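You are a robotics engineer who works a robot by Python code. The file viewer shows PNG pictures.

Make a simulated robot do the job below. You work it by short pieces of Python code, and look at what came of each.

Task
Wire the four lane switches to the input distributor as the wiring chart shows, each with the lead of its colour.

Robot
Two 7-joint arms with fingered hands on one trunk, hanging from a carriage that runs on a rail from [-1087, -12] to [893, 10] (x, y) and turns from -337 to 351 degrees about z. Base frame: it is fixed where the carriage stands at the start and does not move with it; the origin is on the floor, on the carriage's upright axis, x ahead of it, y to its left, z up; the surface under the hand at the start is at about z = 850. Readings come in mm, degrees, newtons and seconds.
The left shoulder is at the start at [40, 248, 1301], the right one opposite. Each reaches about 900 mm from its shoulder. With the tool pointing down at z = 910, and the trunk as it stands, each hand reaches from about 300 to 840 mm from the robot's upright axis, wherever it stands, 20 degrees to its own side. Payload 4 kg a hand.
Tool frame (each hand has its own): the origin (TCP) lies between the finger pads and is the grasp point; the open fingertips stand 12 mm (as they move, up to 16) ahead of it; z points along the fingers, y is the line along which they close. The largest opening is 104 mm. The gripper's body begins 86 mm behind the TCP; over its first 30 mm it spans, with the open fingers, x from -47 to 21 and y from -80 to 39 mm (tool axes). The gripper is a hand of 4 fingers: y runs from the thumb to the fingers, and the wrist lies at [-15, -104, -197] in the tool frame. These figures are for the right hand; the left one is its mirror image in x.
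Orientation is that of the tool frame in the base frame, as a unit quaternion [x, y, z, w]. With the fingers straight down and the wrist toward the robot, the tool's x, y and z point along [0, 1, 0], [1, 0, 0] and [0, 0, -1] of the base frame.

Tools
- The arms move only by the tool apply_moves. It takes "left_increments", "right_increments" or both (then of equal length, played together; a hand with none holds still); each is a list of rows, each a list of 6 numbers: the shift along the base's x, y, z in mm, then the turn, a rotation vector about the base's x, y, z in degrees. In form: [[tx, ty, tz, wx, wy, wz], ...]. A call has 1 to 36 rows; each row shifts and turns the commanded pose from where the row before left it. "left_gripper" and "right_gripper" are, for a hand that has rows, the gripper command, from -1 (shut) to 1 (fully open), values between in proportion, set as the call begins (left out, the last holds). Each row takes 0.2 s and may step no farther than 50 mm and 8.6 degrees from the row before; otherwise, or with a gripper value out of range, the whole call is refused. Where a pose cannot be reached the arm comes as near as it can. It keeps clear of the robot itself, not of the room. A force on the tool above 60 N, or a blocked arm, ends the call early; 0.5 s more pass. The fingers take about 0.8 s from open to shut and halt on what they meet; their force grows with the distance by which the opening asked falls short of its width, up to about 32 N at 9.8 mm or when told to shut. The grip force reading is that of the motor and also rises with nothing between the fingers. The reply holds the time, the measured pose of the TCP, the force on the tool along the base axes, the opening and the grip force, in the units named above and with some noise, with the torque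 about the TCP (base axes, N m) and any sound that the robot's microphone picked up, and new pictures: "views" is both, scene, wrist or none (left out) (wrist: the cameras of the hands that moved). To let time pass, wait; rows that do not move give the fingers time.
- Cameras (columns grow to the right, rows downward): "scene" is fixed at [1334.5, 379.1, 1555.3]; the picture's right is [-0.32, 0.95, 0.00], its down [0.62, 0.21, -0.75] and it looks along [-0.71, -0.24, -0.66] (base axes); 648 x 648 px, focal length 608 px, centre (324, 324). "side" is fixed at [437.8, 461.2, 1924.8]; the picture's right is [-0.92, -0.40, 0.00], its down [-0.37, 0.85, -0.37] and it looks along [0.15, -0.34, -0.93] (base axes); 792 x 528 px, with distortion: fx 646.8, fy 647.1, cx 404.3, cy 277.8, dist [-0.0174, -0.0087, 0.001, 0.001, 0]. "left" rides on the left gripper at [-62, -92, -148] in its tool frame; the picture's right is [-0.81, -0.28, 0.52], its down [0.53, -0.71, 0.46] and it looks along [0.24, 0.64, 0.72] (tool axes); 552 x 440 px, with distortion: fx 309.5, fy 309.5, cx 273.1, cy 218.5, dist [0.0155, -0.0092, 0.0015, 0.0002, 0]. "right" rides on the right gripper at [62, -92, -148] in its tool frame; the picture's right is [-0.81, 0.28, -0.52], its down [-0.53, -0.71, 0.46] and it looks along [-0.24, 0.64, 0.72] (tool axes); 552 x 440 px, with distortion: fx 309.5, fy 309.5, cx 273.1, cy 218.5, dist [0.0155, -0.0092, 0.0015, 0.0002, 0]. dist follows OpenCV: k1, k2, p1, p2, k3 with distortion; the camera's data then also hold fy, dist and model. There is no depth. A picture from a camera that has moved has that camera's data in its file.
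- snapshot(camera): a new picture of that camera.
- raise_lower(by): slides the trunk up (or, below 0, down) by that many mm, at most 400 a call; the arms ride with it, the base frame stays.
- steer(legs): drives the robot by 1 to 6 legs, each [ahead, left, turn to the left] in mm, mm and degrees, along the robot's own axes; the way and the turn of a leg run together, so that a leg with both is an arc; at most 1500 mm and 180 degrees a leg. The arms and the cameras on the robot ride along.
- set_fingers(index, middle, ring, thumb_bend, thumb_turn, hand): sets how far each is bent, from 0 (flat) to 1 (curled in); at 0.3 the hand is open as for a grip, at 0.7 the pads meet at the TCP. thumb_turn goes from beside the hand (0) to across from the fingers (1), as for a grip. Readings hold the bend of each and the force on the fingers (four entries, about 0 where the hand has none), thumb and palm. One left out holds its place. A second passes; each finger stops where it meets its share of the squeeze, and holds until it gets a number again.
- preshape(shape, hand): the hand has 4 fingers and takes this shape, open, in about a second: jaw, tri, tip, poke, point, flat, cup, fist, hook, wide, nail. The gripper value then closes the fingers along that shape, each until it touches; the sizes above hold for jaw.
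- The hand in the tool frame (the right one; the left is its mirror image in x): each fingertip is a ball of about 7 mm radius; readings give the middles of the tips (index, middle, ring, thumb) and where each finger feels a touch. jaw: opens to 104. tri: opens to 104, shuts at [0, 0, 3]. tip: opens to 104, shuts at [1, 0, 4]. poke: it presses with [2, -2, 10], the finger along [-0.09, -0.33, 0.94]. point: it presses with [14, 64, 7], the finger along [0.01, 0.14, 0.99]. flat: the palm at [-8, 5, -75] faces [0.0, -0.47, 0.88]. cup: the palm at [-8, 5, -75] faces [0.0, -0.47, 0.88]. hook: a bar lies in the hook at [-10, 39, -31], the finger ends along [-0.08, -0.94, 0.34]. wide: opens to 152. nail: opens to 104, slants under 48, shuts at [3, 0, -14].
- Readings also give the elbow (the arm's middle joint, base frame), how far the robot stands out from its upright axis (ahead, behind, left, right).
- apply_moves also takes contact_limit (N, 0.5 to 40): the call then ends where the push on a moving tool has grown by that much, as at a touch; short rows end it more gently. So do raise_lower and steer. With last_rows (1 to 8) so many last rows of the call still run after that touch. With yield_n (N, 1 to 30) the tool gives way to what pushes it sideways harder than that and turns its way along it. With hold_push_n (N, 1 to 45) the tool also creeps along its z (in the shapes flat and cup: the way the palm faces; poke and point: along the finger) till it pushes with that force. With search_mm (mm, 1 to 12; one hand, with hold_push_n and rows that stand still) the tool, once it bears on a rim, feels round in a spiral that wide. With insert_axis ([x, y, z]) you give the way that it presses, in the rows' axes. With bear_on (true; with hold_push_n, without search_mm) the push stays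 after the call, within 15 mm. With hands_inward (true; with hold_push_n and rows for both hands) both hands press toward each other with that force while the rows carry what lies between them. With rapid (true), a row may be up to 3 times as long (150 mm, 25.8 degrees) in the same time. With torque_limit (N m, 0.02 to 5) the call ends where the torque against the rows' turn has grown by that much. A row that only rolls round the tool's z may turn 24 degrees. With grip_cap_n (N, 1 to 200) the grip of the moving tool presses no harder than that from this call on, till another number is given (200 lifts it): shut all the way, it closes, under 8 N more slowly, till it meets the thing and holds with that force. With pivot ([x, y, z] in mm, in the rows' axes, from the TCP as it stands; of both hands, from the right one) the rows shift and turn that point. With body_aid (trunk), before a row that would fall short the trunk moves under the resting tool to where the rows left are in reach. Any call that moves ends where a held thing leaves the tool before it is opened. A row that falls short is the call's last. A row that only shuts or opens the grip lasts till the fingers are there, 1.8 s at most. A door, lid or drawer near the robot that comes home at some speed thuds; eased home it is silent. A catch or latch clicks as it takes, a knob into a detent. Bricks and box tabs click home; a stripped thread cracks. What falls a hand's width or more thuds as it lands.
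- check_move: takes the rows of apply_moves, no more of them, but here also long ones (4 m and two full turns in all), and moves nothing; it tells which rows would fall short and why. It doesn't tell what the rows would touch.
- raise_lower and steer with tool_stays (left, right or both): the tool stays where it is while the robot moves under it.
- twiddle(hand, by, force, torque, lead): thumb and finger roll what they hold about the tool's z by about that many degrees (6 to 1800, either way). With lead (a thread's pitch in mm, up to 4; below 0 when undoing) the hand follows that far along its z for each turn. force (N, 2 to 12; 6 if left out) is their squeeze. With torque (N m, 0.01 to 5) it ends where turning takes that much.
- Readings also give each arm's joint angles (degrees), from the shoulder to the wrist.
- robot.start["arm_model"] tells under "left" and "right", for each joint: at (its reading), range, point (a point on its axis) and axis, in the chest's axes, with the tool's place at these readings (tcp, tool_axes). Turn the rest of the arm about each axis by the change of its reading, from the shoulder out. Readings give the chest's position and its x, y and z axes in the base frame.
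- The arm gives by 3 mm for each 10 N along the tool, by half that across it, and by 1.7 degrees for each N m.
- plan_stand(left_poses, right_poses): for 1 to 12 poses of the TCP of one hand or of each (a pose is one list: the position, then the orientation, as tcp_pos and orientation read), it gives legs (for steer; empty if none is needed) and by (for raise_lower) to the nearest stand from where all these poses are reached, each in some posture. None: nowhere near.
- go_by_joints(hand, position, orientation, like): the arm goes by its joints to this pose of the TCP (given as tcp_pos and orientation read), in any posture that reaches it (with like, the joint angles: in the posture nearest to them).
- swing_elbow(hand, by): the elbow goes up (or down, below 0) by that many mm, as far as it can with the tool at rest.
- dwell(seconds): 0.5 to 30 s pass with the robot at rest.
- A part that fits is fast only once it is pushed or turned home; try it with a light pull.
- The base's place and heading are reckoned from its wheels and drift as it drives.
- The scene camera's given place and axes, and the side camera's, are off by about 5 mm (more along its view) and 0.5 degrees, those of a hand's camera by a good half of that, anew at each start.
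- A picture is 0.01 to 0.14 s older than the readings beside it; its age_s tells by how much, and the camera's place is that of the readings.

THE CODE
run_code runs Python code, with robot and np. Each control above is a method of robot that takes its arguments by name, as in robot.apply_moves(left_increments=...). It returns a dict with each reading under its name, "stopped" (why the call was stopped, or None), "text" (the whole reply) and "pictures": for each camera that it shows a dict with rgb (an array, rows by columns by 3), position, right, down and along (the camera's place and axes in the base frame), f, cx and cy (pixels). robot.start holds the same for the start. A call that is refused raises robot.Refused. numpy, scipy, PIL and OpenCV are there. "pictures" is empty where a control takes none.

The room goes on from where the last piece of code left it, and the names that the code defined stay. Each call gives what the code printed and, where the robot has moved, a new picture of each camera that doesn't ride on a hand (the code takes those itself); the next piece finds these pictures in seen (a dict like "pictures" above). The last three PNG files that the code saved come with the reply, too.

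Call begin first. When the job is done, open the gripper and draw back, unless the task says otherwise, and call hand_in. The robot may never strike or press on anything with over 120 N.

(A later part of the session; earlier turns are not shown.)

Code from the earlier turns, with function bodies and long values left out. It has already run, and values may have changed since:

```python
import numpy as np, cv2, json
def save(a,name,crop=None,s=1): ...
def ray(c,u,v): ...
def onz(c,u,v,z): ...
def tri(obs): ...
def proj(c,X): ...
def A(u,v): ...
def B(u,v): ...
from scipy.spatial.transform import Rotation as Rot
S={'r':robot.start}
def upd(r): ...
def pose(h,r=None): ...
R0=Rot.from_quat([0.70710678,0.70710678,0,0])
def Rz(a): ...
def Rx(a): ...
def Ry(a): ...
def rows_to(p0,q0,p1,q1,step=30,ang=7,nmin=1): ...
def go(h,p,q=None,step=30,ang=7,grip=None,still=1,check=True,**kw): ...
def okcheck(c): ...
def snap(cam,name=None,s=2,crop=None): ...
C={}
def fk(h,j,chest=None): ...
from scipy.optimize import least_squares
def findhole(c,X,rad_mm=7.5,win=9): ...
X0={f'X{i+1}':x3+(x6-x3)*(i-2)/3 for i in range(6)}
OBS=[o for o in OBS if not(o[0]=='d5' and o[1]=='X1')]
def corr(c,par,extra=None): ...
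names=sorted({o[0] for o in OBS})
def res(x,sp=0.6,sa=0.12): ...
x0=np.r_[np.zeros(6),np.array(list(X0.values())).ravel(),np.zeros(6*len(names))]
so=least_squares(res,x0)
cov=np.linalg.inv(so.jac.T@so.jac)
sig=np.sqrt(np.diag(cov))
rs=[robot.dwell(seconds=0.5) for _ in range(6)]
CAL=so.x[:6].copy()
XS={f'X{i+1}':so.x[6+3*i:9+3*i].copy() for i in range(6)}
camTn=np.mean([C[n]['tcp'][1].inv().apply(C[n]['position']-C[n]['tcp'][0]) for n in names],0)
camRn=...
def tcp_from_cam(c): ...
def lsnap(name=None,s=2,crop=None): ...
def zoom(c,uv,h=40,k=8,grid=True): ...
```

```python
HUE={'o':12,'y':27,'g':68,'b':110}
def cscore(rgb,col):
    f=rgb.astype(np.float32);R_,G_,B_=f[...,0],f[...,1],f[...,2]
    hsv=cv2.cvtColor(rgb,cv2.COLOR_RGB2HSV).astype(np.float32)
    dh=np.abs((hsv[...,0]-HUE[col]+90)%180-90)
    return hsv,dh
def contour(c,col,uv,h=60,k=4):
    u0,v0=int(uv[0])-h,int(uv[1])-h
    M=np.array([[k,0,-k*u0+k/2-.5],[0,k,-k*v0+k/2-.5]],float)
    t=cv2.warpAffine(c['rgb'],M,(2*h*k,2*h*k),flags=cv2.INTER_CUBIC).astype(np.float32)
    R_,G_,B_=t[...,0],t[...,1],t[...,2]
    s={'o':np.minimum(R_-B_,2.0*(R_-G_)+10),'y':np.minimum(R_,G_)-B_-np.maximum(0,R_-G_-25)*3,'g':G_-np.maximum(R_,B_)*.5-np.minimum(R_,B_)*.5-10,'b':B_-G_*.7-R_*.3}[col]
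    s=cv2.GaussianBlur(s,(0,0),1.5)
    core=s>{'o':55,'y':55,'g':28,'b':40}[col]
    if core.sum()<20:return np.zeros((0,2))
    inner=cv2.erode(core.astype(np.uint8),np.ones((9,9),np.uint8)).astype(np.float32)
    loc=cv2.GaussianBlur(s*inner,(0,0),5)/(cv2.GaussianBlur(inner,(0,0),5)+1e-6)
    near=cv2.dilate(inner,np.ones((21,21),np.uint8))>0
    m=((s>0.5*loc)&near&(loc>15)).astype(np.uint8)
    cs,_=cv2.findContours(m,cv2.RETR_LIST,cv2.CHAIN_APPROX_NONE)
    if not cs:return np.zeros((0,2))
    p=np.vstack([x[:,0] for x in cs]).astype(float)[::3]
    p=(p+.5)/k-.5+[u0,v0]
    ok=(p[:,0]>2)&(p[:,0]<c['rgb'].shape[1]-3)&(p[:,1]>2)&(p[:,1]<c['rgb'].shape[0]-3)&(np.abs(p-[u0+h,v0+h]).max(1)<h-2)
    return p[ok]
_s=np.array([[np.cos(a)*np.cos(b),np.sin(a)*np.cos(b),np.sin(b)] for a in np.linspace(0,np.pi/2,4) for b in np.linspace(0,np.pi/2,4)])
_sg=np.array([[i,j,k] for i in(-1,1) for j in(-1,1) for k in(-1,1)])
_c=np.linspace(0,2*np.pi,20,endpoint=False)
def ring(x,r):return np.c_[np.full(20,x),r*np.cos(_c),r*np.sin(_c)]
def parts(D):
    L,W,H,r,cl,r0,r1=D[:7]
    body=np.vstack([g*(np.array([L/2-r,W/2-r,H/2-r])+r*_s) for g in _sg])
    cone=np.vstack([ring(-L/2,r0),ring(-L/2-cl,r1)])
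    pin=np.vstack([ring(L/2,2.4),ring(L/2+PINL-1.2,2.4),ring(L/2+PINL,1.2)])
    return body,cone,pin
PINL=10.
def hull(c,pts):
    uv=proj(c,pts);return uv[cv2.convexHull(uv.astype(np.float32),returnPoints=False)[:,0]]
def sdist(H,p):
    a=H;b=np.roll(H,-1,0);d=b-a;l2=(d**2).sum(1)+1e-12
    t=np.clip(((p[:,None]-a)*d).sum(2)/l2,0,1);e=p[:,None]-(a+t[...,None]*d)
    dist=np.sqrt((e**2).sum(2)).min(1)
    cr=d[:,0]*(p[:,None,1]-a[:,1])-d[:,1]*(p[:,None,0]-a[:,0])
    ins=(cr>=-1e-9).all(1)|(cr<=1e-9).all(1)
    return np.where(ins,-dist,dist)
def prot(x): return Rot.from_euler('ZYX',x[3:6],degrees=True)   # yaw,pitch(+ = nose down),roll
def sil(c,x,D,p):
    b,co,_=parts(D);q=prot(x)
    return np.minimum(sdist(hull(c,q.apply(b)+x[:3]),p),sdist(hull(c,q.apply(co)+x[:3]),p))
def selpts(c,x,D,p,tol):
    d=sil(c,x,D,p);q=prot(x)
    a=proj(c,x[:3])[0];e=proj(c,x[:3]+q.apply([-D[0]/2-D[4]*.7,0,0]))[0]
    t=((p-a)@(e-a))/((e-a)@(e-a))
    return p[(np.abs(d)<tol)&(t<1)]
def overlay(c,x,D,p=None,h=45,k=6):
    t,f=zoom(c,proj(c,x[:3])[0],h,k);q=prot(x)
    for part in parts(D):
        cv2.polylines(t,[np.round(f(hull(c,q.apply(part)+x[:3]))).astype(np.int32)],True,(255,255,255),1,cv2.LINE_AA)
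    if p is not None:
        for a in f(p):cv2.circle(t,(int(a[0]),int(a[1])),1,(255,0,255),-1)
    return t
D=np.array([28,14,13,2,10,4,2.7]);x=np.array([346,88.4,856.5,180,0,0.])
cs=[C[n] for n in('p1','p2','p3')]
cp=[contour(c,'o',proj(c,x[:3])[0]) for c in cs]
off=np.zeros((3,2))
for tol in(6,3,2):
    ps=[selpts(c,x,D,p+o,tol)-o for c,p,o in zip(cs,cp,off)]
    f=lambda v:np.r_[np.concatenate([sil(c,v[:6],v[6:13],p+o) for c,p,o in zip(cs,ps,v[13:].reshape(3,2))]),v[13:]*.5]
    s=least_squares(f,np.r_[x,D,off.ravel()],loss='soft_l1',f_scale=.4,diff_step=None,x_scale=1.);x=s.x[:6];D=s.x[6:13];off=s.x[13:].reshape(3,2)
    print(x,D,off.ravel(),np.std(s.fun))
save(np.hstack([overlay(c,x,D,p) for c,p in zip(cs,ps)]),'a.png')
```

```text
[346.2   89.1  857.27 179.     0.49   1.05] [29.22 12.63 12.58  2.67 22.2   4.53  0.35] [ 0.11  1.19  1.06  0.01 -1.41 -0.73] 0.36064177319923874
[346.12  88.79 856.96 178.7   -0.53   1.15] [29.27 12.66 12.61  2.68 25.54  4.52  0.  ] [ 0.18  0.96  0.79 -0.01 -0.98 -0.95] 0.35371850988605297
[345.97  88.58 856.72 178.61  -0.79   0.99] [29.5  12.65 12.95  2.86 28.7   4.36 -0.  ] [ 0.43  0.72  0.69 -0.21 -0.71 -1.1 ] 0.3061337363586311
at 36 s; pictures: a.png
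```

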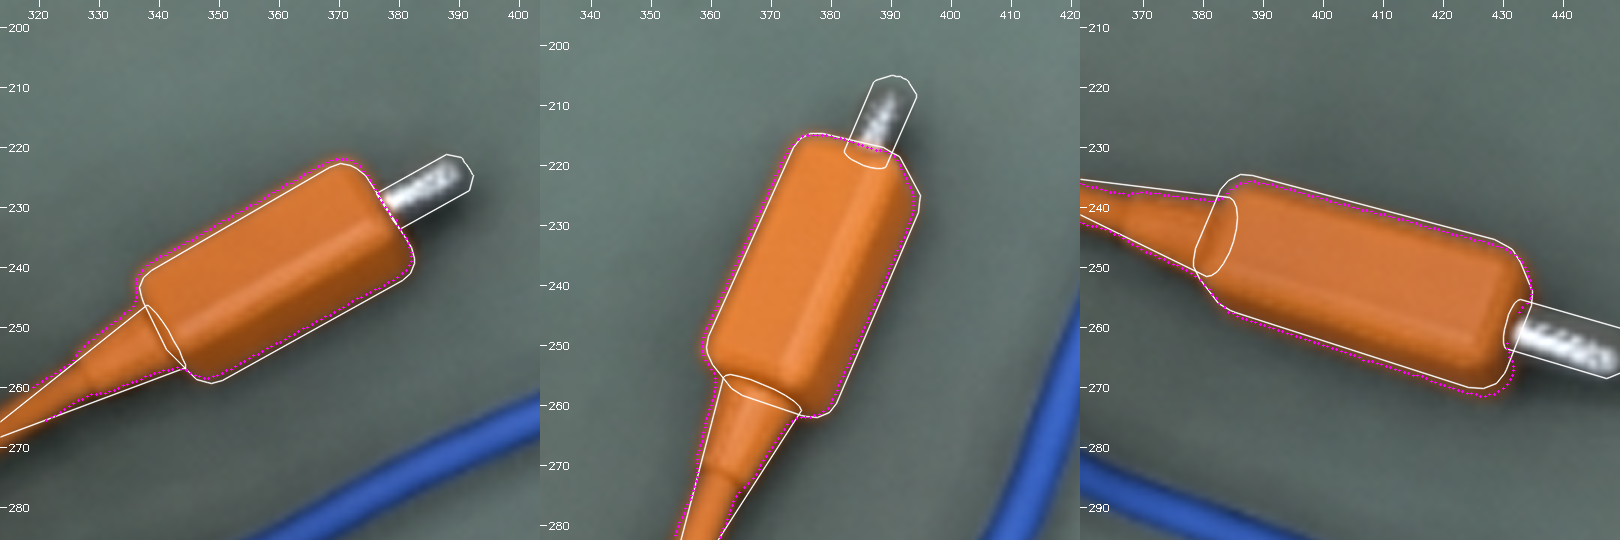

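```python
D=np.array([29.6,12.8,12.8,2.7,10,4.3,2.9]);PINL=9.3
ZP=856.6
def fit_table(cs,col,x0,free_z=False,tols=(14,7,3,1.5)):
    x=np.array(x0,float)
    cp=[contour(c,col,proj(c,x[:3])[0]) for c in cs]
    for tol in tols:
        ps=[selpts(c,x,D,p,tol) for c,p in zip(cs,cp)]
        def f(v):
            return np.r_[np.concatenate([sil(c,v,D,p) for c,p in zip(cs,ps) if len(p)]),(v[2]-ZP)*(0.3 if free_z else 30),v[4]*(0.3 if free_z else 10),v[5]*(0.3 if free_z else 10)]
        s=least_squares(f,x,loss='soft_l1',f_scale=.4);x=s.x
    print('plug',x,'rms %.2f'%np.std(s.fun),[len(p) for p in ps])
    return x,ps
p=onz(C['p1'],404,118.5,ZP);print(p)
x,ps=fit_table([C['p1']],'y',[*p,175,0,0])
TILT=3.
def gq(yaw,tilt=TILT): return Rz(yaw+90)*Rx(-tilt)*R0     # plug direction = tool -x
q=gq(x[3]);print(q.apply([-1,0,0]),q.apply([0,0,1]))
go('left',[330,100,930],Rz(-80)*R0)
go('left',np.r_[x[:2],895]+Rz(x[3]).apply([-12,0,0]),q,grip=-0.42,still=3)
c=lsnap('b.png');C['h1']=c
x,ps=fit_table([c],'y',x)
save(overlay(c,x,D,ps[0]),'a.png');print(S['r']['left_fingertips'],S['r']['left_width'],c['tc'][0],S['r']['left_elbow'])
```

```text
[266.32  12.54 856.6 ]
plug [266.31  12.19 856.6  175.9    0.     0.  ] rms 0.16 [142]
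[-1.    0.07  0.05] [-0.05  0.   -1.  ]
left at [330.7  99.4 930.2] err [ 0.7 -0.6  0.2] ang 0.6 F [-0.4, 0.6, 0.7] j [  6  44 -33 131  59 -72 -30]
left at [279.1   9.3 895.7] err [ 0.82 -2.03  0.7 ] ang 0.4 F [-0.5, -0.7, 0.2] j [ 11  31 -48 124  54 -77 -34]
plug [267.17  13.16 856.6  176.16   0.     0.  ] rms 0.34 [139]
[[-9.4, 22.6, 3.8], [9.0, 21.9, 3.8], [24.0, -7.5, -55.7], [0.0, -22.7, 3.3]] 30.0 [277.95   8.96 894.12] [117.7, 396.1, 1021.0]
at 39 s; pictures: scene, side, b.png, a.png
```

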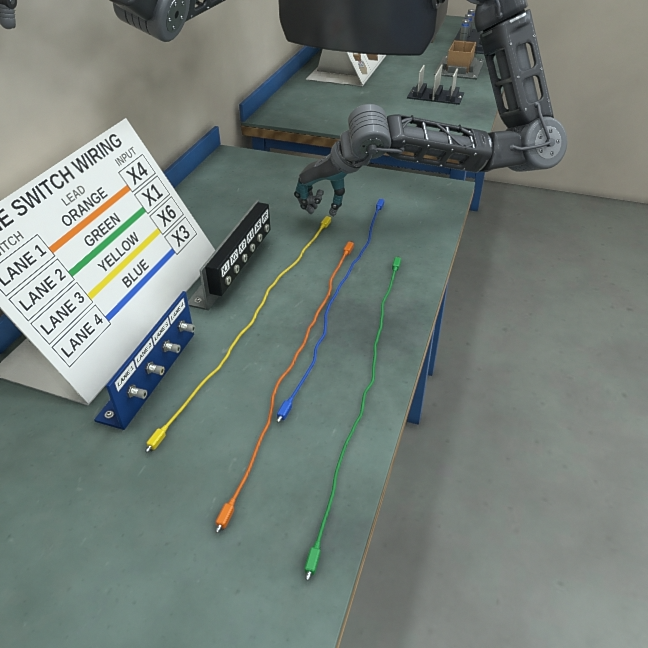

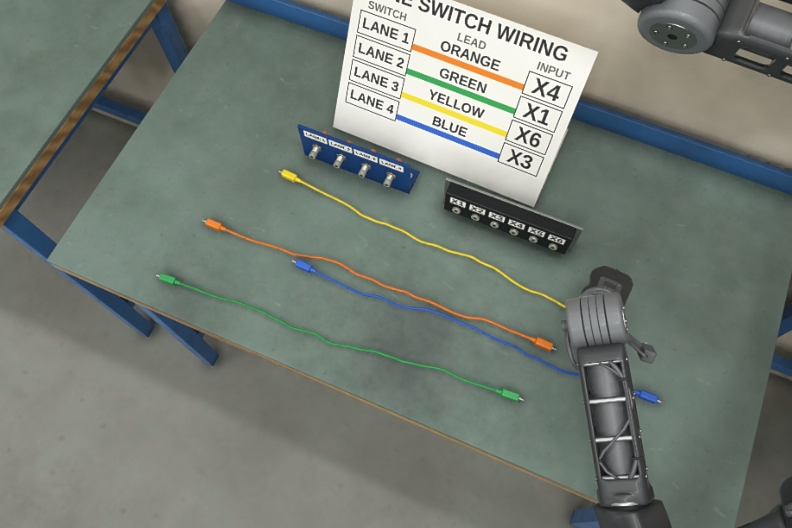

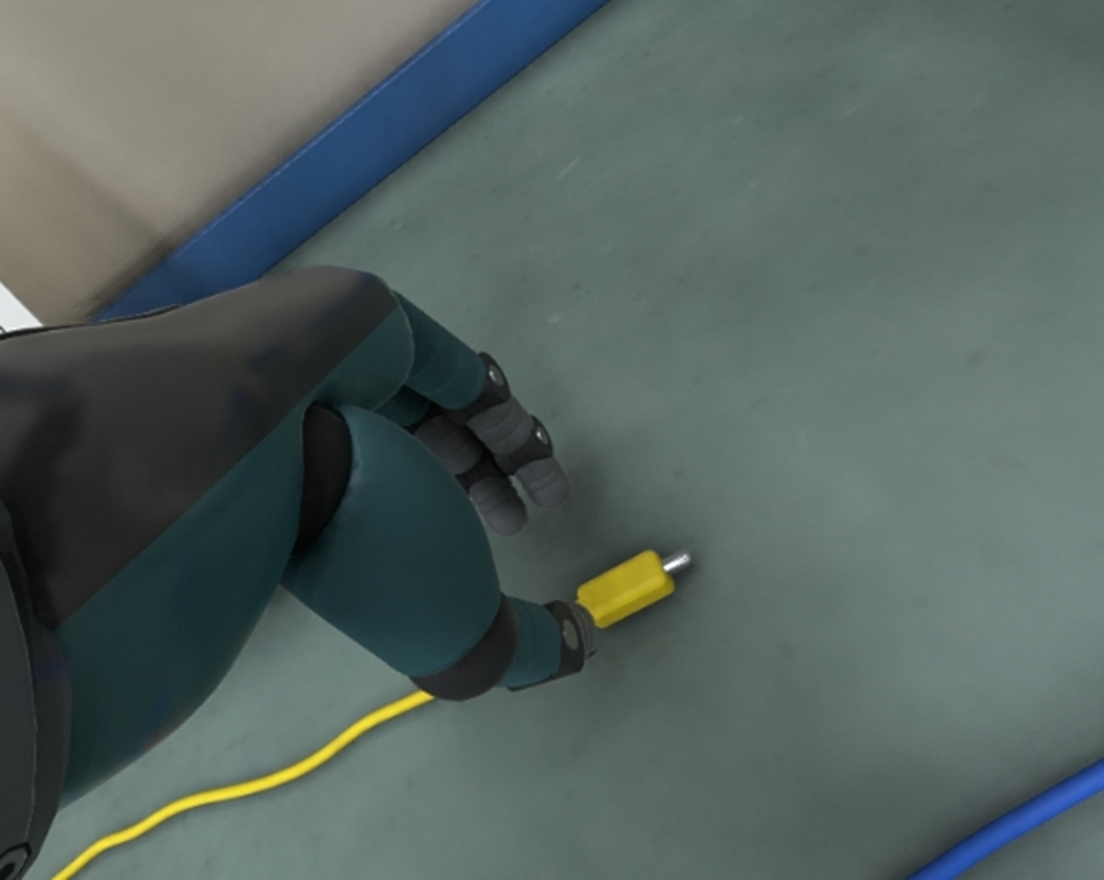

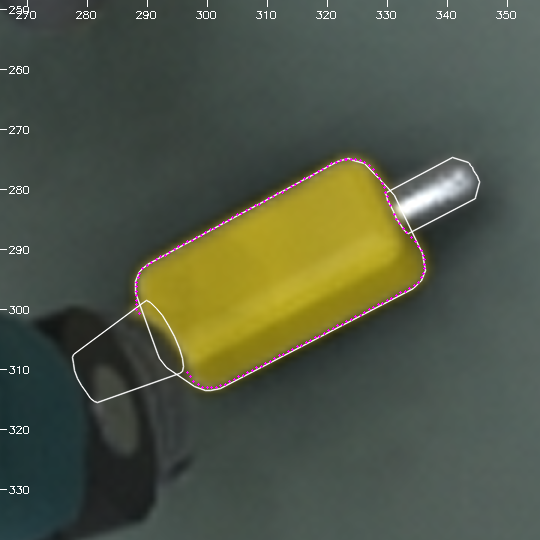

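```python
def mv(d,w=(0,0,0),n=1,still=1,**kw):
    rows=[list(map(float,np.r_[np.array(d,float)/n,np.array(w,float)/n]))]*n+[[0.]*6]*still
    r=upd(robot.apply_moves(left_increments=rows,**kw));return r
def brief(r=None):
    r=r or S['r']
    print('tcp',r['left_tcp_pos'],'F',r['left_force'],'T',r['left_torque'],'w',r['left_width'],'g',r['left_grasp_force'],'ff',r['left_finger forces'])
    known=('clock','left_tcp','left_ori','left_force','left_torque','left_width','left_grasp','left_shape','left_bend','left_finger','left_joint','left_elbow','right_','trunk travel','robot x','stands out','chest','left joints allow')
    for l in r['text'].split('\n'):
        if not l.startswith(known):print('   |',l)
def rel(c,x):
    p,q=c['tc'];return q.inv().apply(x[:3]-p)
xy=x.copy()
q=gq(x[3]);tgt=np.r_[x[:2],869]+Rz(x[3]).apply([-2.5,0,0])
go('left',tgt,q,step=10,still=3)
c=lsnap();x,ps=fit_table([c],'y',x,tols=(4,2,1));print('plug in tool',rel(c,x),c['tc'][0])
save(overlay(c,x,D,ps[0]),'a.png')
```

```text
left at [269.4  15.7 868.3] err [-0.27  2.71 -0.7 ] ang 0.3 F [-0.2, 0.1, -0.1] j [  8  33 -49 124  52 -73 -36]
plug [267.88  11.92 856.6  176.06  -0.     0.01] rms 0.19 [143]
plug in tool [ 0.12  2.46 11.7 ] [268.51  14.31 868.3 ]
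at 41 s; pictures: scene, side, a.png
```

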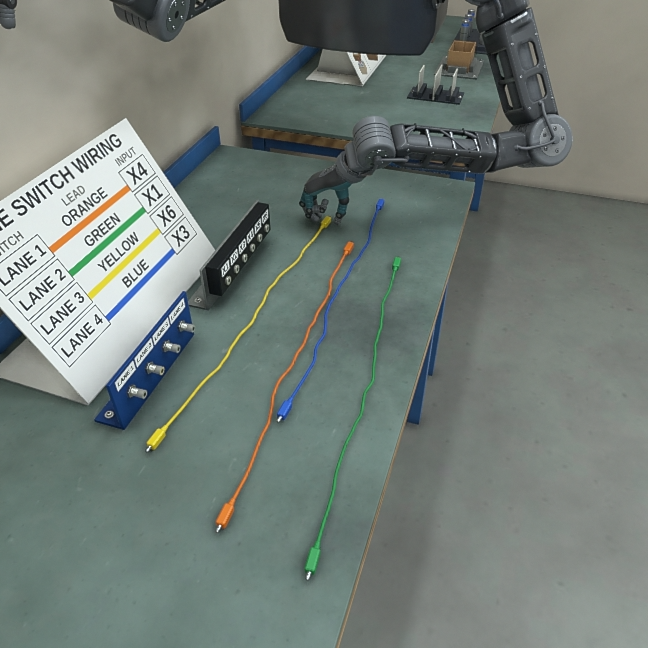

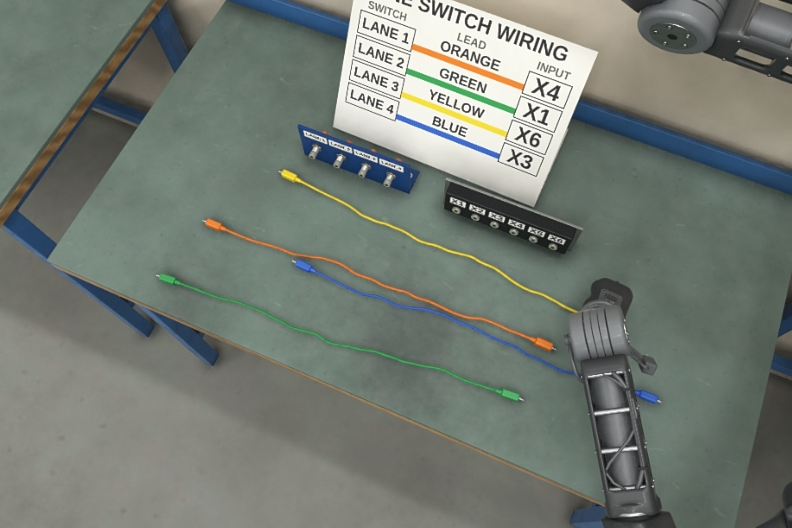

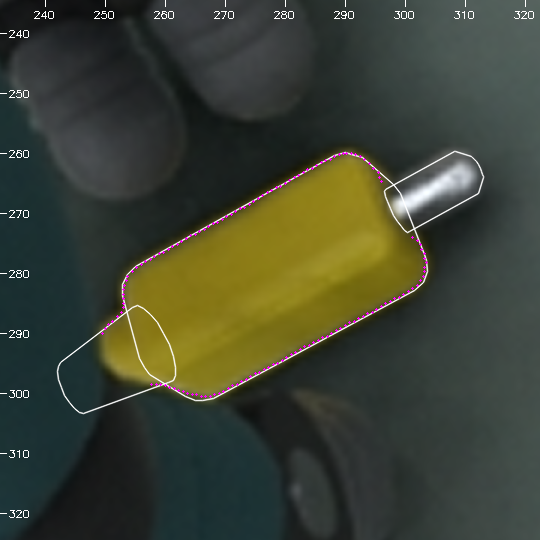

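```python
p,q=c['tc']
d=q.apply(rel(c,x)-[-2,0,0]);d[2]=0;print(d)
mv(d,still=2)
r=mv([0,0,-12],n=12,still=0,contact_limit=2.0);brief()
c=lsnap();x,ps=fit_table([c],'y',x,tols=(4,2,1));print('plug in tool',rel(c,x),c['tc'][0])
def tipsov(c,h=75,k=5,uv=(275,280)):
    t,f=zoom(c,uv,h,k);p,q=c['tc']
    for tp in S['r']['left_fingertips']:
        X=p+q.apply(tp);a=f(proj(c,X))[0];rr=7*c['f']/np.linalg.norm(X-c['position'])*k
        cv2.circle(t,(int(a[0]),int(a[1])),int(rr),(0,255,0),1)
    return t
save(tipsov(c),'a.png');print(S['r']['left_fingertips'])
```

```text
[ 1.36 -2.51  0.  ]
STOPPED: stopped in row 8 (left hand): the force on the tool changed by as much as was asked; the commanded pose now lies on the row's line, as far along as the tool got
tcp [269.0, 12.5, 862.9] F [0.2, -0.9, 1.7] T [-0.06, 0.0, -0.05] w 30.6 g 0.1 ff [0.0, 1.5, 0.1, 0.1, 0.0, 0.0]
   | left_touch: [-, [13.6, 20.4, 12.3], -, -]
   | stopped in row 8 (left hand): the force on the tool changed by as much as was asked; the commanded pose now lies on the row's line, as far along as the tool got
plug [266.86  12.96 856.6  176.03  -0.     0.01] rms 0.23 [144]
plug in tool [-1.87 -0.57  5.42] [268.97  12.25 861.91]
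[[-9.4, 22.6, 3.8], [9.0, 21.9, 3.8], [24.0, -7.5, -55.7], [0.0, -22.7, 3.3]]
at 43 s; pictures: scene, side, a.png
```

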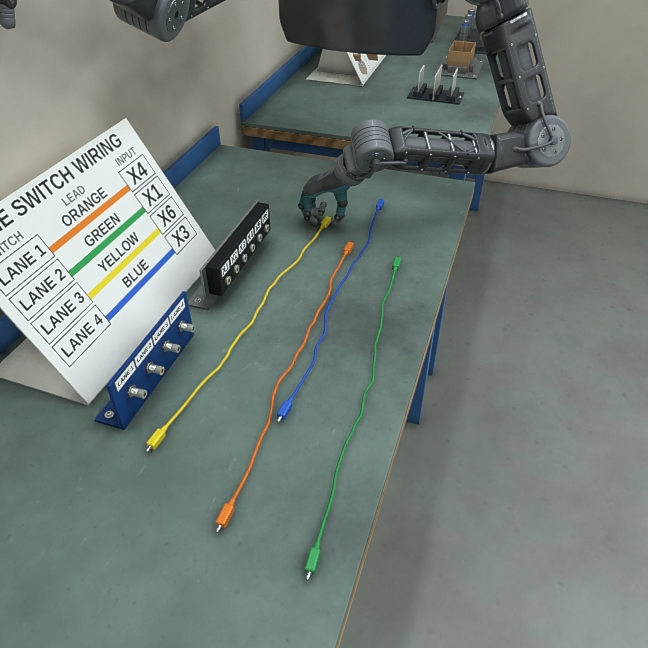

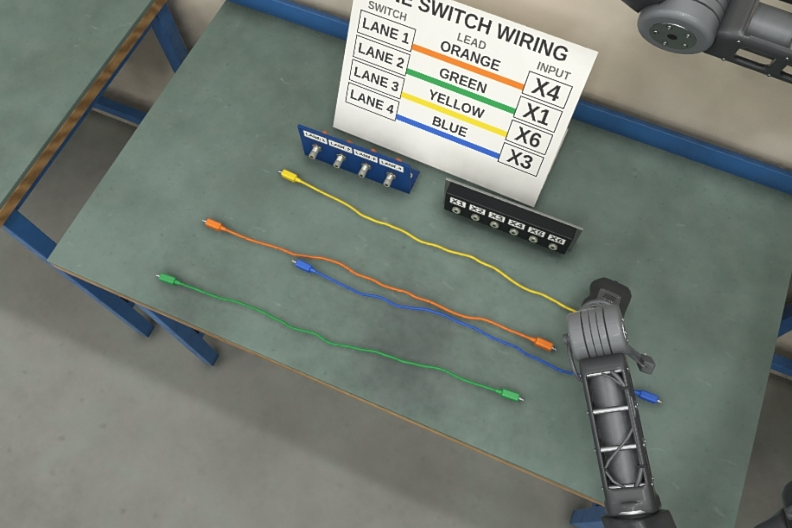

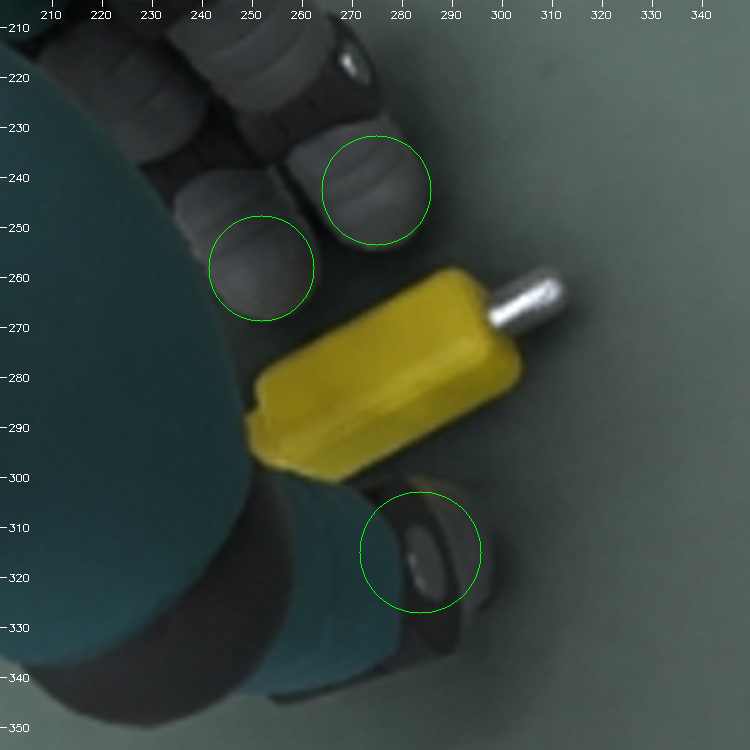

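```python
mv([0,0,0.8])
r=mv([0,0,0],still=4,left_gripper=-1,grip_cap_n=12);brief();print(r['left_fingertips'])
c1=lsnap()
r=mv([0,0,0],still=3,left_gripper=-1,grip_cap_n=200);brief();print(r['left_fingertips'])
c2=lsnap()
r=mv([0,0,40],n=5,still=2);brief();print(r['left_fingertips'])
c3=lsnap('b.png')
save(np.hstack([zoom(c,(280,275),45,6)[0] for c in(c1,c2,c3)]),'a.png')
```

```text
tcp [269.0, 12.6, 862.9] F [0.2, -0.3, -0.6] T [0.03, 0.02, 0.03] w 9.3 g 12.0 ff [5.8, 4.8, 0.1, 0.0, 10.5, 0.0]
   | left_mean force: [0.03, 0.0, 0.61]
   | left_touch: [[-7.5, 4.8, 4.4], [9.9, 4.7, 2.3], -, [-0.3, -8.5, 2.4]]
[[-9.8, 8.9, 3.2], [8.3, 9.7, 4.5], [25.4, -6.1, -63.6], [-0.7, -14.8, 2.4]]
tcp [269.1, 12.6, 863.0] F [-1.1, 0.4, -0.4] T [0.01, -0.01, -0.02] w 4.3 g 31.9 ff [16.1, 14.5, 0.0, 0.0, 30.6, 0.0]
   | left_mean force: [-0.29, -0.01, 0.1]
   | left_touch: [[-10.5, 3.9, 4.0], [9.2, 4.6, 4.3], -, [0.1, -8.1, 3.1]]
[[-9.9, 8.6, 4.0], [9.2, 8.9, 3.4], [24.1, -4.6, -65.6], [-0.2, -13.2, 2.3]]
tcp [270.6, 11.2, 903.8] F [1.0, -0.6, -0.2] T [0.0, -0.01, 0.03] w 4.3 g 31.8 ff [16.1, 14.5, 0.1, 0.0, 30.7, 0.0]
   | left_mean force: [0.05, 0.31, -0.05]
   | left_touch: [[-9.6, 3.8, 4.3], [10.0, 5.0, 4.3], -, [0.2, -8.2, 3.2]]
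[[-9.9, 8.6, 4.0], [10.0, 9.4, 3.5], [25.3, -3.4, -66.2], [-0.2, -13.2, 2.3]]
at 49 s; pictures: scene, side, b.png, a.png
```

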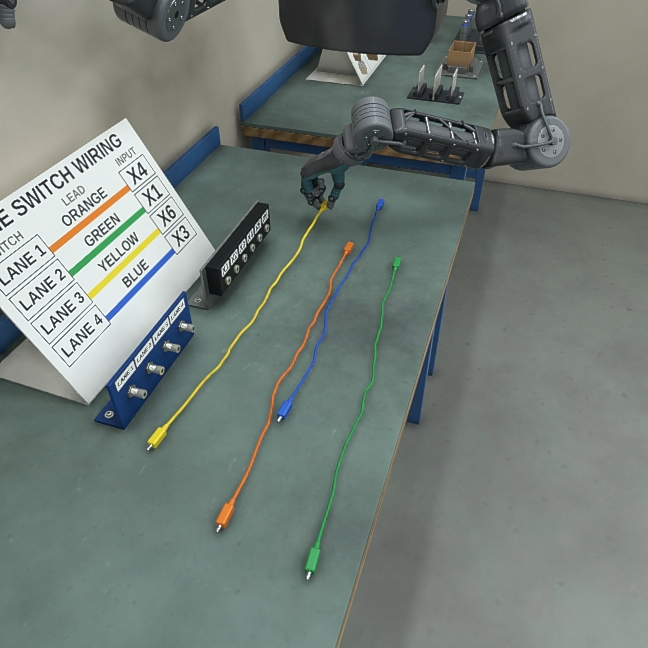

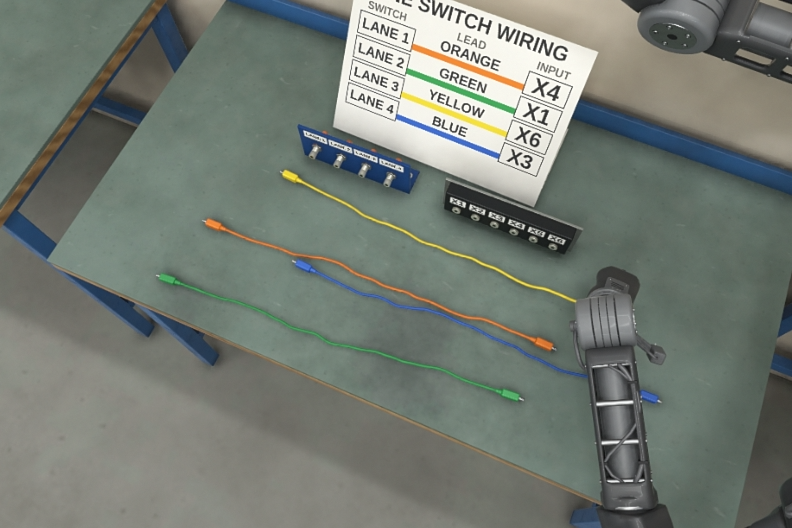

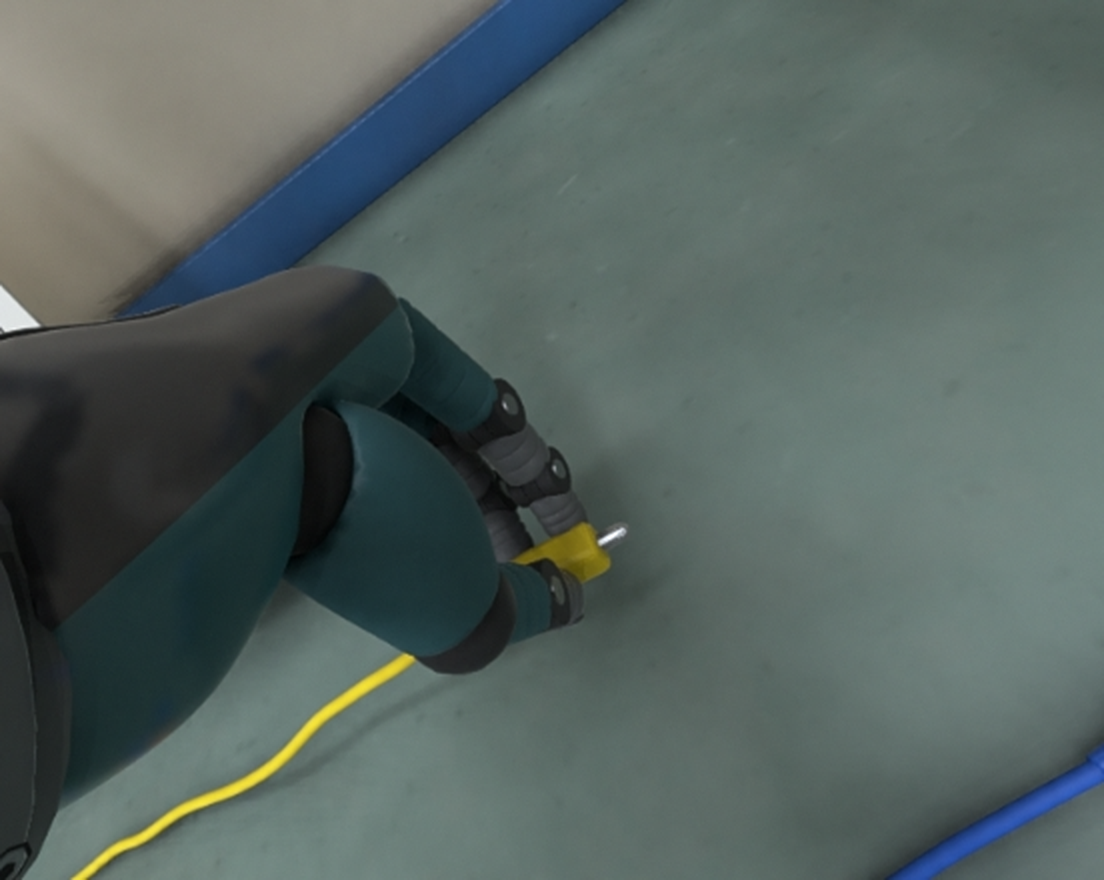

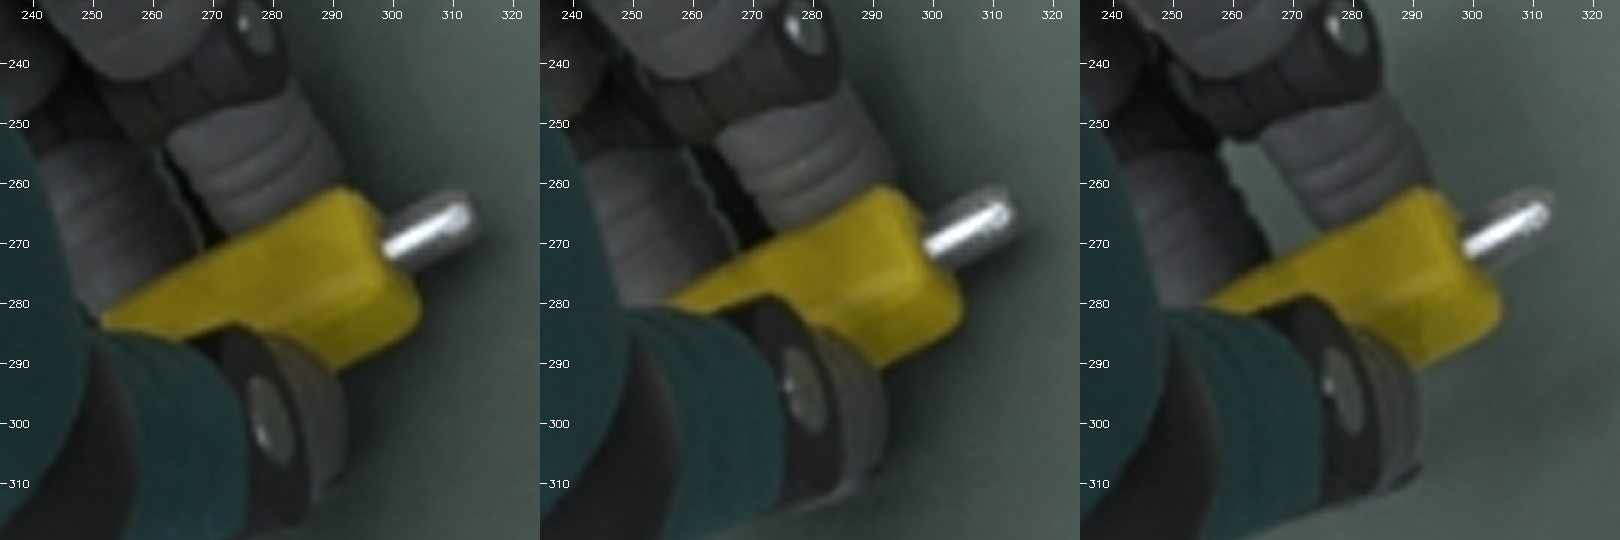

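```python
def fit_held(c,col,pt,qt,sig=(3,3,0.5,2,1.5,3),tols=(4,2,1.2)):
    # pt,qt: prior plug pose in the tool frame
    p,q=c['tc']
    def tox(v):
        qq=q*qt*Rot.from_euler('ZYX',v[3:],degrees=True)
        return np.r_[p+q.apply(pt+v[:3]),qq.as_euler('ZYX',degrees=True)]
    v=np.zeros(6);cp=contour(c,col,proj(c,tox(v)[:3])[0],h=40)
    for tol in tols:
        ps=selpts(c,tox(v),D,cp,tol)
        s=least_squares(lambda v:np.r_[sil(c,tox(v),D,ps),v/np.array(sig)*1.0],v,loss='soft_l1',f_scale=.4);v=s.x
    print('held: in tool',pt+v[:3],'d',v,'rms %.2f'%np.std(s.fun),len(ps))
    return pt+v[:3],qt*Rot.from_euler('ZYX',v[3:],degrees=True),tox(v),ps
pt0=rel(c,x)+[0,-1.2,0.3];qt0=c['tc'][1].inv()*prot(x)
print(pt0,qt0.apply([1,0,0]))
pt,qt,xx,ps=fit_held(c3,'y',pt0,qt0);print(qt.apply([1,0,0]))
save(overlay(c3,xx,D,ps),'a.png')
TIP=np.array([D[0]/2+PINL,0,0])
AX=np.array([0.009,-1,0]);AX/=np.linalg.norm(AX);AYAW=np.degrees(np.arctan2(AX[1],AX[0]))
def tool_for(hole,gap,pt,qt,yaw=None):
    qp=Rz(AYAW if yaw is None else yaw)
    # keep the tool's closing line level: the roll of the plug is free
    q=qp*qt.inv()
    y=q.apply([0,1,0]);a=qp.apply([1,0,0])
    roll=np.arcsin(y[2]);q1=Rot.from_rotvec(a*roll)*q;q2=Rot.from_rotvec(-a*roll)*q
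    q=q1 if abs(q1.apply([0,1,0])[2])<abs(q2.apply([0,1,0])[2]) else q2
    return hole-a*gap-q.apply(pt+qt.apply(TIP)),q
p,q=tool_for(XS['X6'],30,pt,qt);print(p,q.apply([0,0,1]))
go('left',[310,40,935],gq(-150),step=15,ang=5)
go('left',[375,30,925],gq(-100),step=15,ang=5)
go('left',p,q,step=10,still=3);brief()
c=lsnap('b.png')
```

```text
[-1.87 -1.77  5.72] [-1.   -0.01  0.05]
held: in tool [-1.49 -2.07  5.8 ] d [ 0.39 -0.31  0.09  1.86  5.43  3.78] rms 0.59 92
[-0.99  0.02  0.15]
[394.37 -10.42 903.92] [-0.   -0.15 -0.99]
left at [309.7  39.4 933.9] err [-0.3 -0.6 -1.1] ang 0.4 F [-0.1, -0.2, 0.7] j [  2  34 -39 136  34 -75  -3]
left at [372.7  31.9 925.5] err [-2.3  1.9  0.5] ang 0.3 F [-1.1, 0.9, 0.3] j [ -3  13 -41 130 -10 -86  33]
left at [395.3 -10.3 905.3] err [0.93 0.12 1.38] ang 0.5 F [-0.3, -0.5, 0.0] j [  4  12 -47 121 -11 -84  50]
tcp [395.3, -10.3, 905.3] F [-0.3, -0.5, 0.0] T [-0.01, -0.02, -0.01] w 4.2 g 32.1 ff [15.9, 13.9, 0.0, 0.0, 29.8, 0.0]
   | left_mean force: [-0.4, -0.22, -0.25]
   | left_touch: [[-7.9, 3.6, 4.4], [10.1, 5.2, 4.2], -, [0.8, -9.4, 3.1]]
at 55 s; pictures: scene, side, a.png, b.png
```

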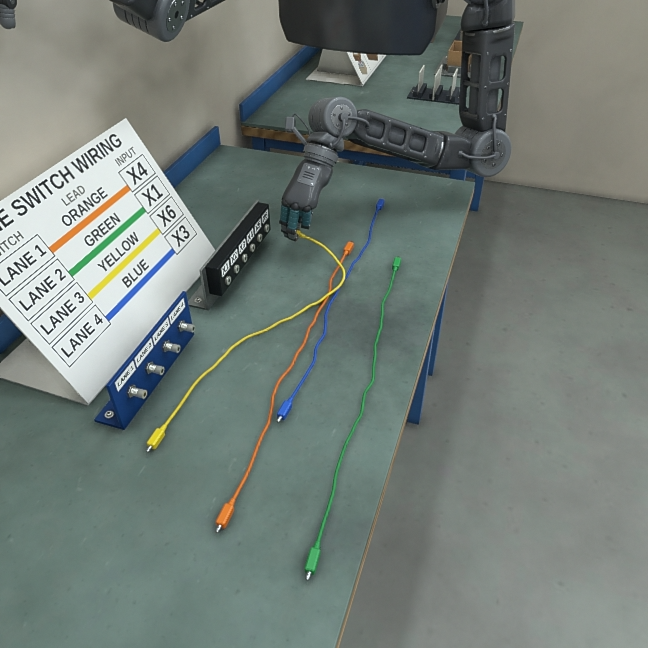

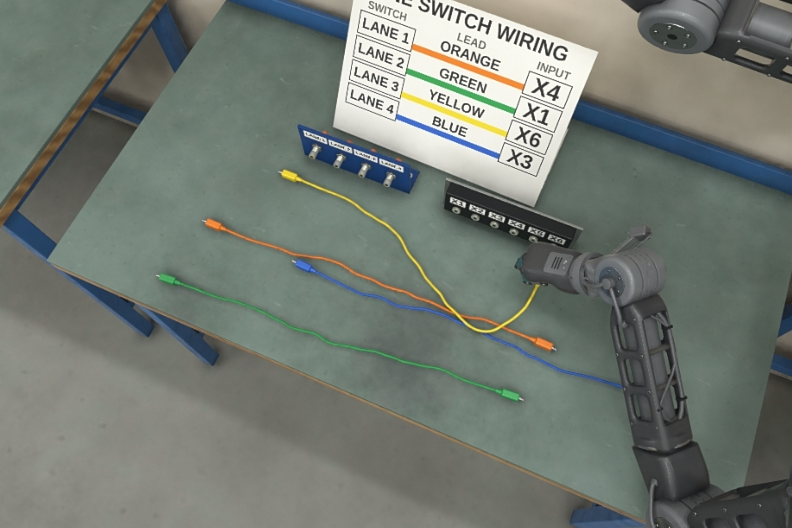

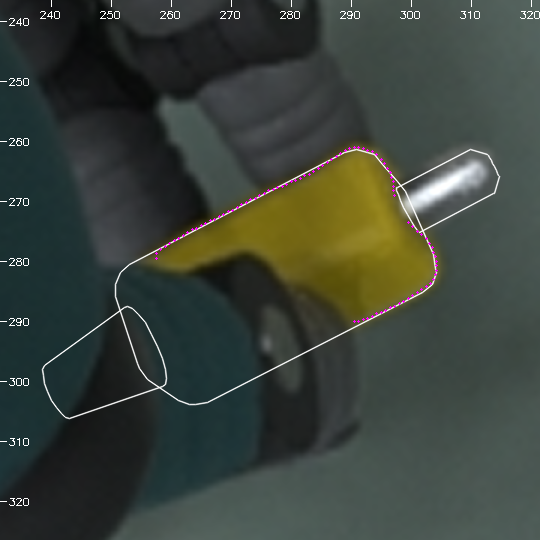

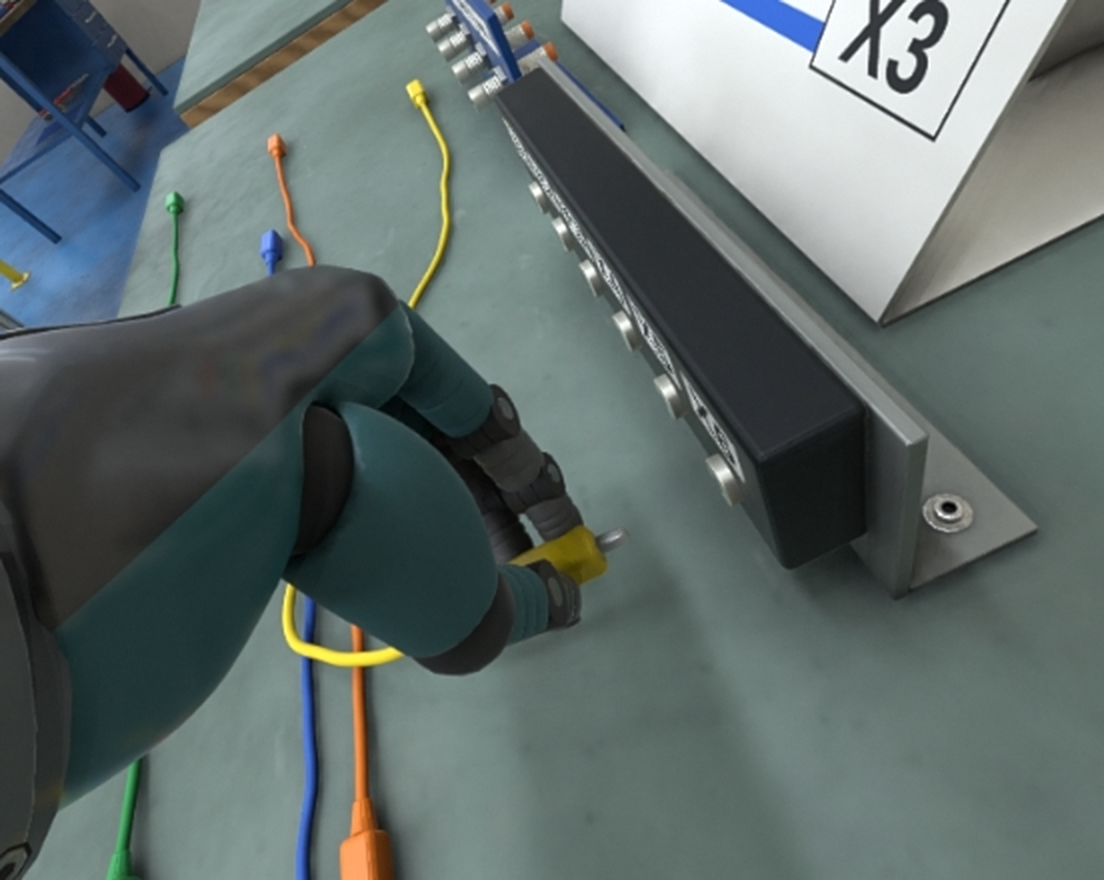

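```python
SG=(3,3,0.08,1.0,0.1,0.3)
pt,qt,xx,ps=fit_held(c3,'y',pt0,qt0,sig=SG);print(qt.apply([1,0,0]));o1=overlay(c3,xx,D,ps)
pt,qt,xx,ps=fit_held(c,'y',pt0,qt0,sig=SG);print(qt.apply([1,0,0]));o2=overlay(c,xx,D,ps)
def ringpts(X,r,dy=0): return np.c_[X[0]+r*np.cos(_c),np.full(20,X[1]+dy),X[2]+r*np.sin(_c)]
def sockov(c,X,h=45,k=6,R_=7.5,dep=4.5,uv=None):
    t,f=zoom(c,proj(c,X)[0] if uv is None else uv,h,k)
    for r_,dy in((2.8,0),(R_,0),(R_,-dep)):
        cv2.polylines(t,[np.round(f(proj(c,ringpts(X,r_,dy)))).astype(np.int32)],True,(255,0,0),1,cv2.LINE_AA)
    return t
save(np.hstack([o1,o2,sockov(c,XS['X6'])]),'a.png')
save(np.hstack([sockov(C['d6'] if 0 else corr(C[n],CAL),XS['X6']) for n in('d2','d6','d8')]),'b.png')
```

```text
held: in tool [-1.63 -2.17  5.72] d [ 0.24 -0.41  0.   -0.37  0.    0.02] rms 0.37 87
[-1.   -0.02  0.05]
held: in tool [-0.51 -2.43  5.72] d [ 1.37 -0.67  0.   -1.07  0.01  0.02] rms 0.50 80
[-1.   -0.03  0.05]
at 55 s; pictures: a.png, b.png
```

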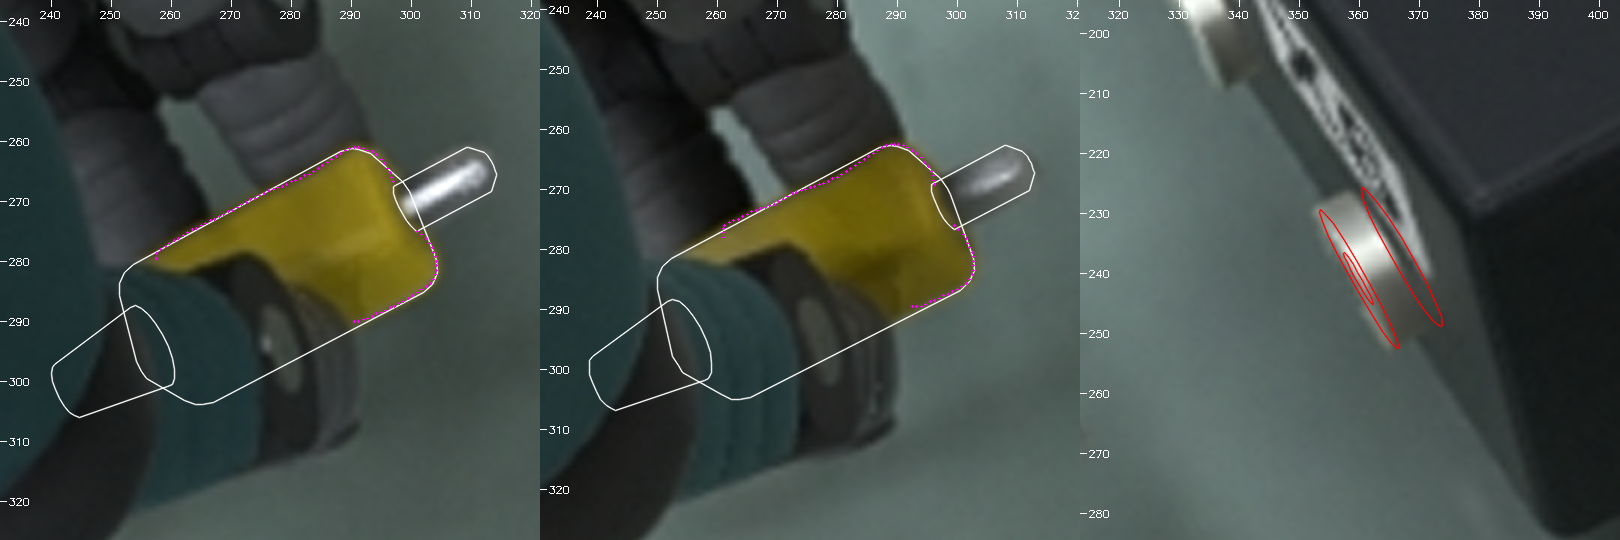

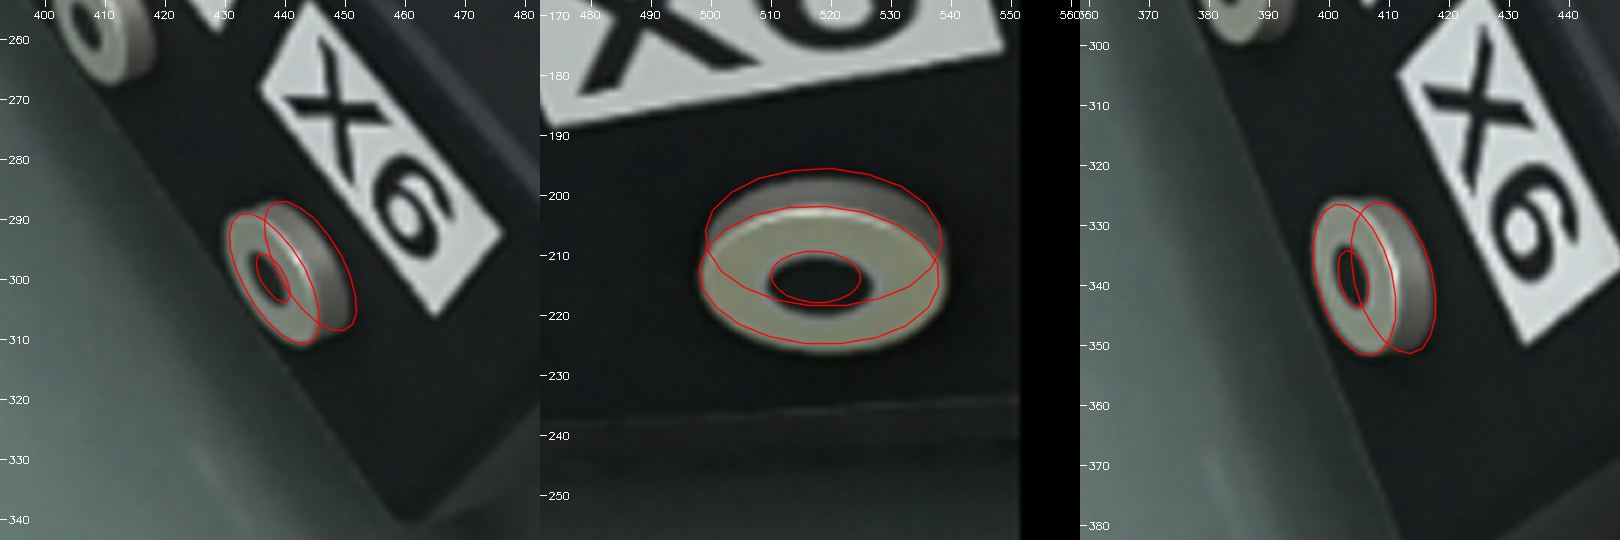

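```python
def tipnow(c,pt,qt):
    p,q=c['tc'];return p+q.apply(pt+qt.apply(TIP)),(q*qt).apply([1,0,0])
def trim(hole,gap,pt,qt,n=3,tol=0.45,yaw=None):
    for i in range(n+1):
        c=lsnap();t,a=tipnow(c,pt,qt);p1,q1=tool_for(hole,gap,pt,qt,yaw)
        ax=(q1*qt).apply([1,0,0]);e=hole-ax*gap-t;w=(q1*c['tc'][1].inv()).as_rotvec(degrees=True)
        print(' tip-hole',t-hole,'axis',a,'w',w)
        if i==n or (np.hypot(e[0],e[2])<tol and abs(e[1])<1.5 and np.linalg.norm(w)<1):break
        if np.linalg.norm(w)<0.7: mv(e,still=2)
        else: mv(p1-c['tc'][0],w,n=2,still=2)
    return c
p,q=tool_for(XS['X6'],12,pt,qt);go('left',p,q,step=8,still=2)
c=trim(XS['X6'],4,pt,qt)
pt,qt,xx,ps=fit_held(c,'y',pt0,qt0,sig=SG)
save(c['rgb'],'b.png',None,2);save(sockov(c,XS['X6'],60,6,uv=(300,250)),'a.png');brief()
```

```text
left at [392.3 -30.6 903.7] err [-2.54 -0.79 -0.38] ang 0.3 F [0.2, -0.2, -0.4] j [  9   8 -54 116 -17 -92  55]
 tip-hole [-1.31 11.96 -1.22] axis [ 0.02 -1.    0.  ] w [ 0.14 -0.05 -0.35]
 tip-hole [-0.59  3.23 -0.29] axis [ 0.01 -1.    0.  ] w [ 0.13 -0.1  -0.25]
 tip-hole [-0.23  3.89  0.7 ] axis [ 0.02 -1.    0.  ] w [ 0.18 -0.09 -0.38]
 tip-hole [-0.22  3.92  0.62] axis [ 0.02 -1.    0.  ] w [ 0.17 -0.09 -0.39]
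held: in tool [-0.39 -2.48  5.72] d [ 1.48 -0.71  0.   -1.79  0.01  0.  ] rms 0.55 74
tcp [396.2, -38.9, 904.6] F [0.7, 0.4, 1.3] T [-0.01, 0.02, -0.02] w 4.3 g 31.8 ff [16.2, 13.5, 0.1, 0.0, 29.7, 0.1]
   | left_mean force: [0.03, 0.13, -0.2]
   | left_touch: [[-6.3, 4.1, 4.8], [9.9, 4.8, 4.3], -, [0.7, -8.4, 2.8]]
at 58 s; pictures: scene, side, b.png, a.png
```

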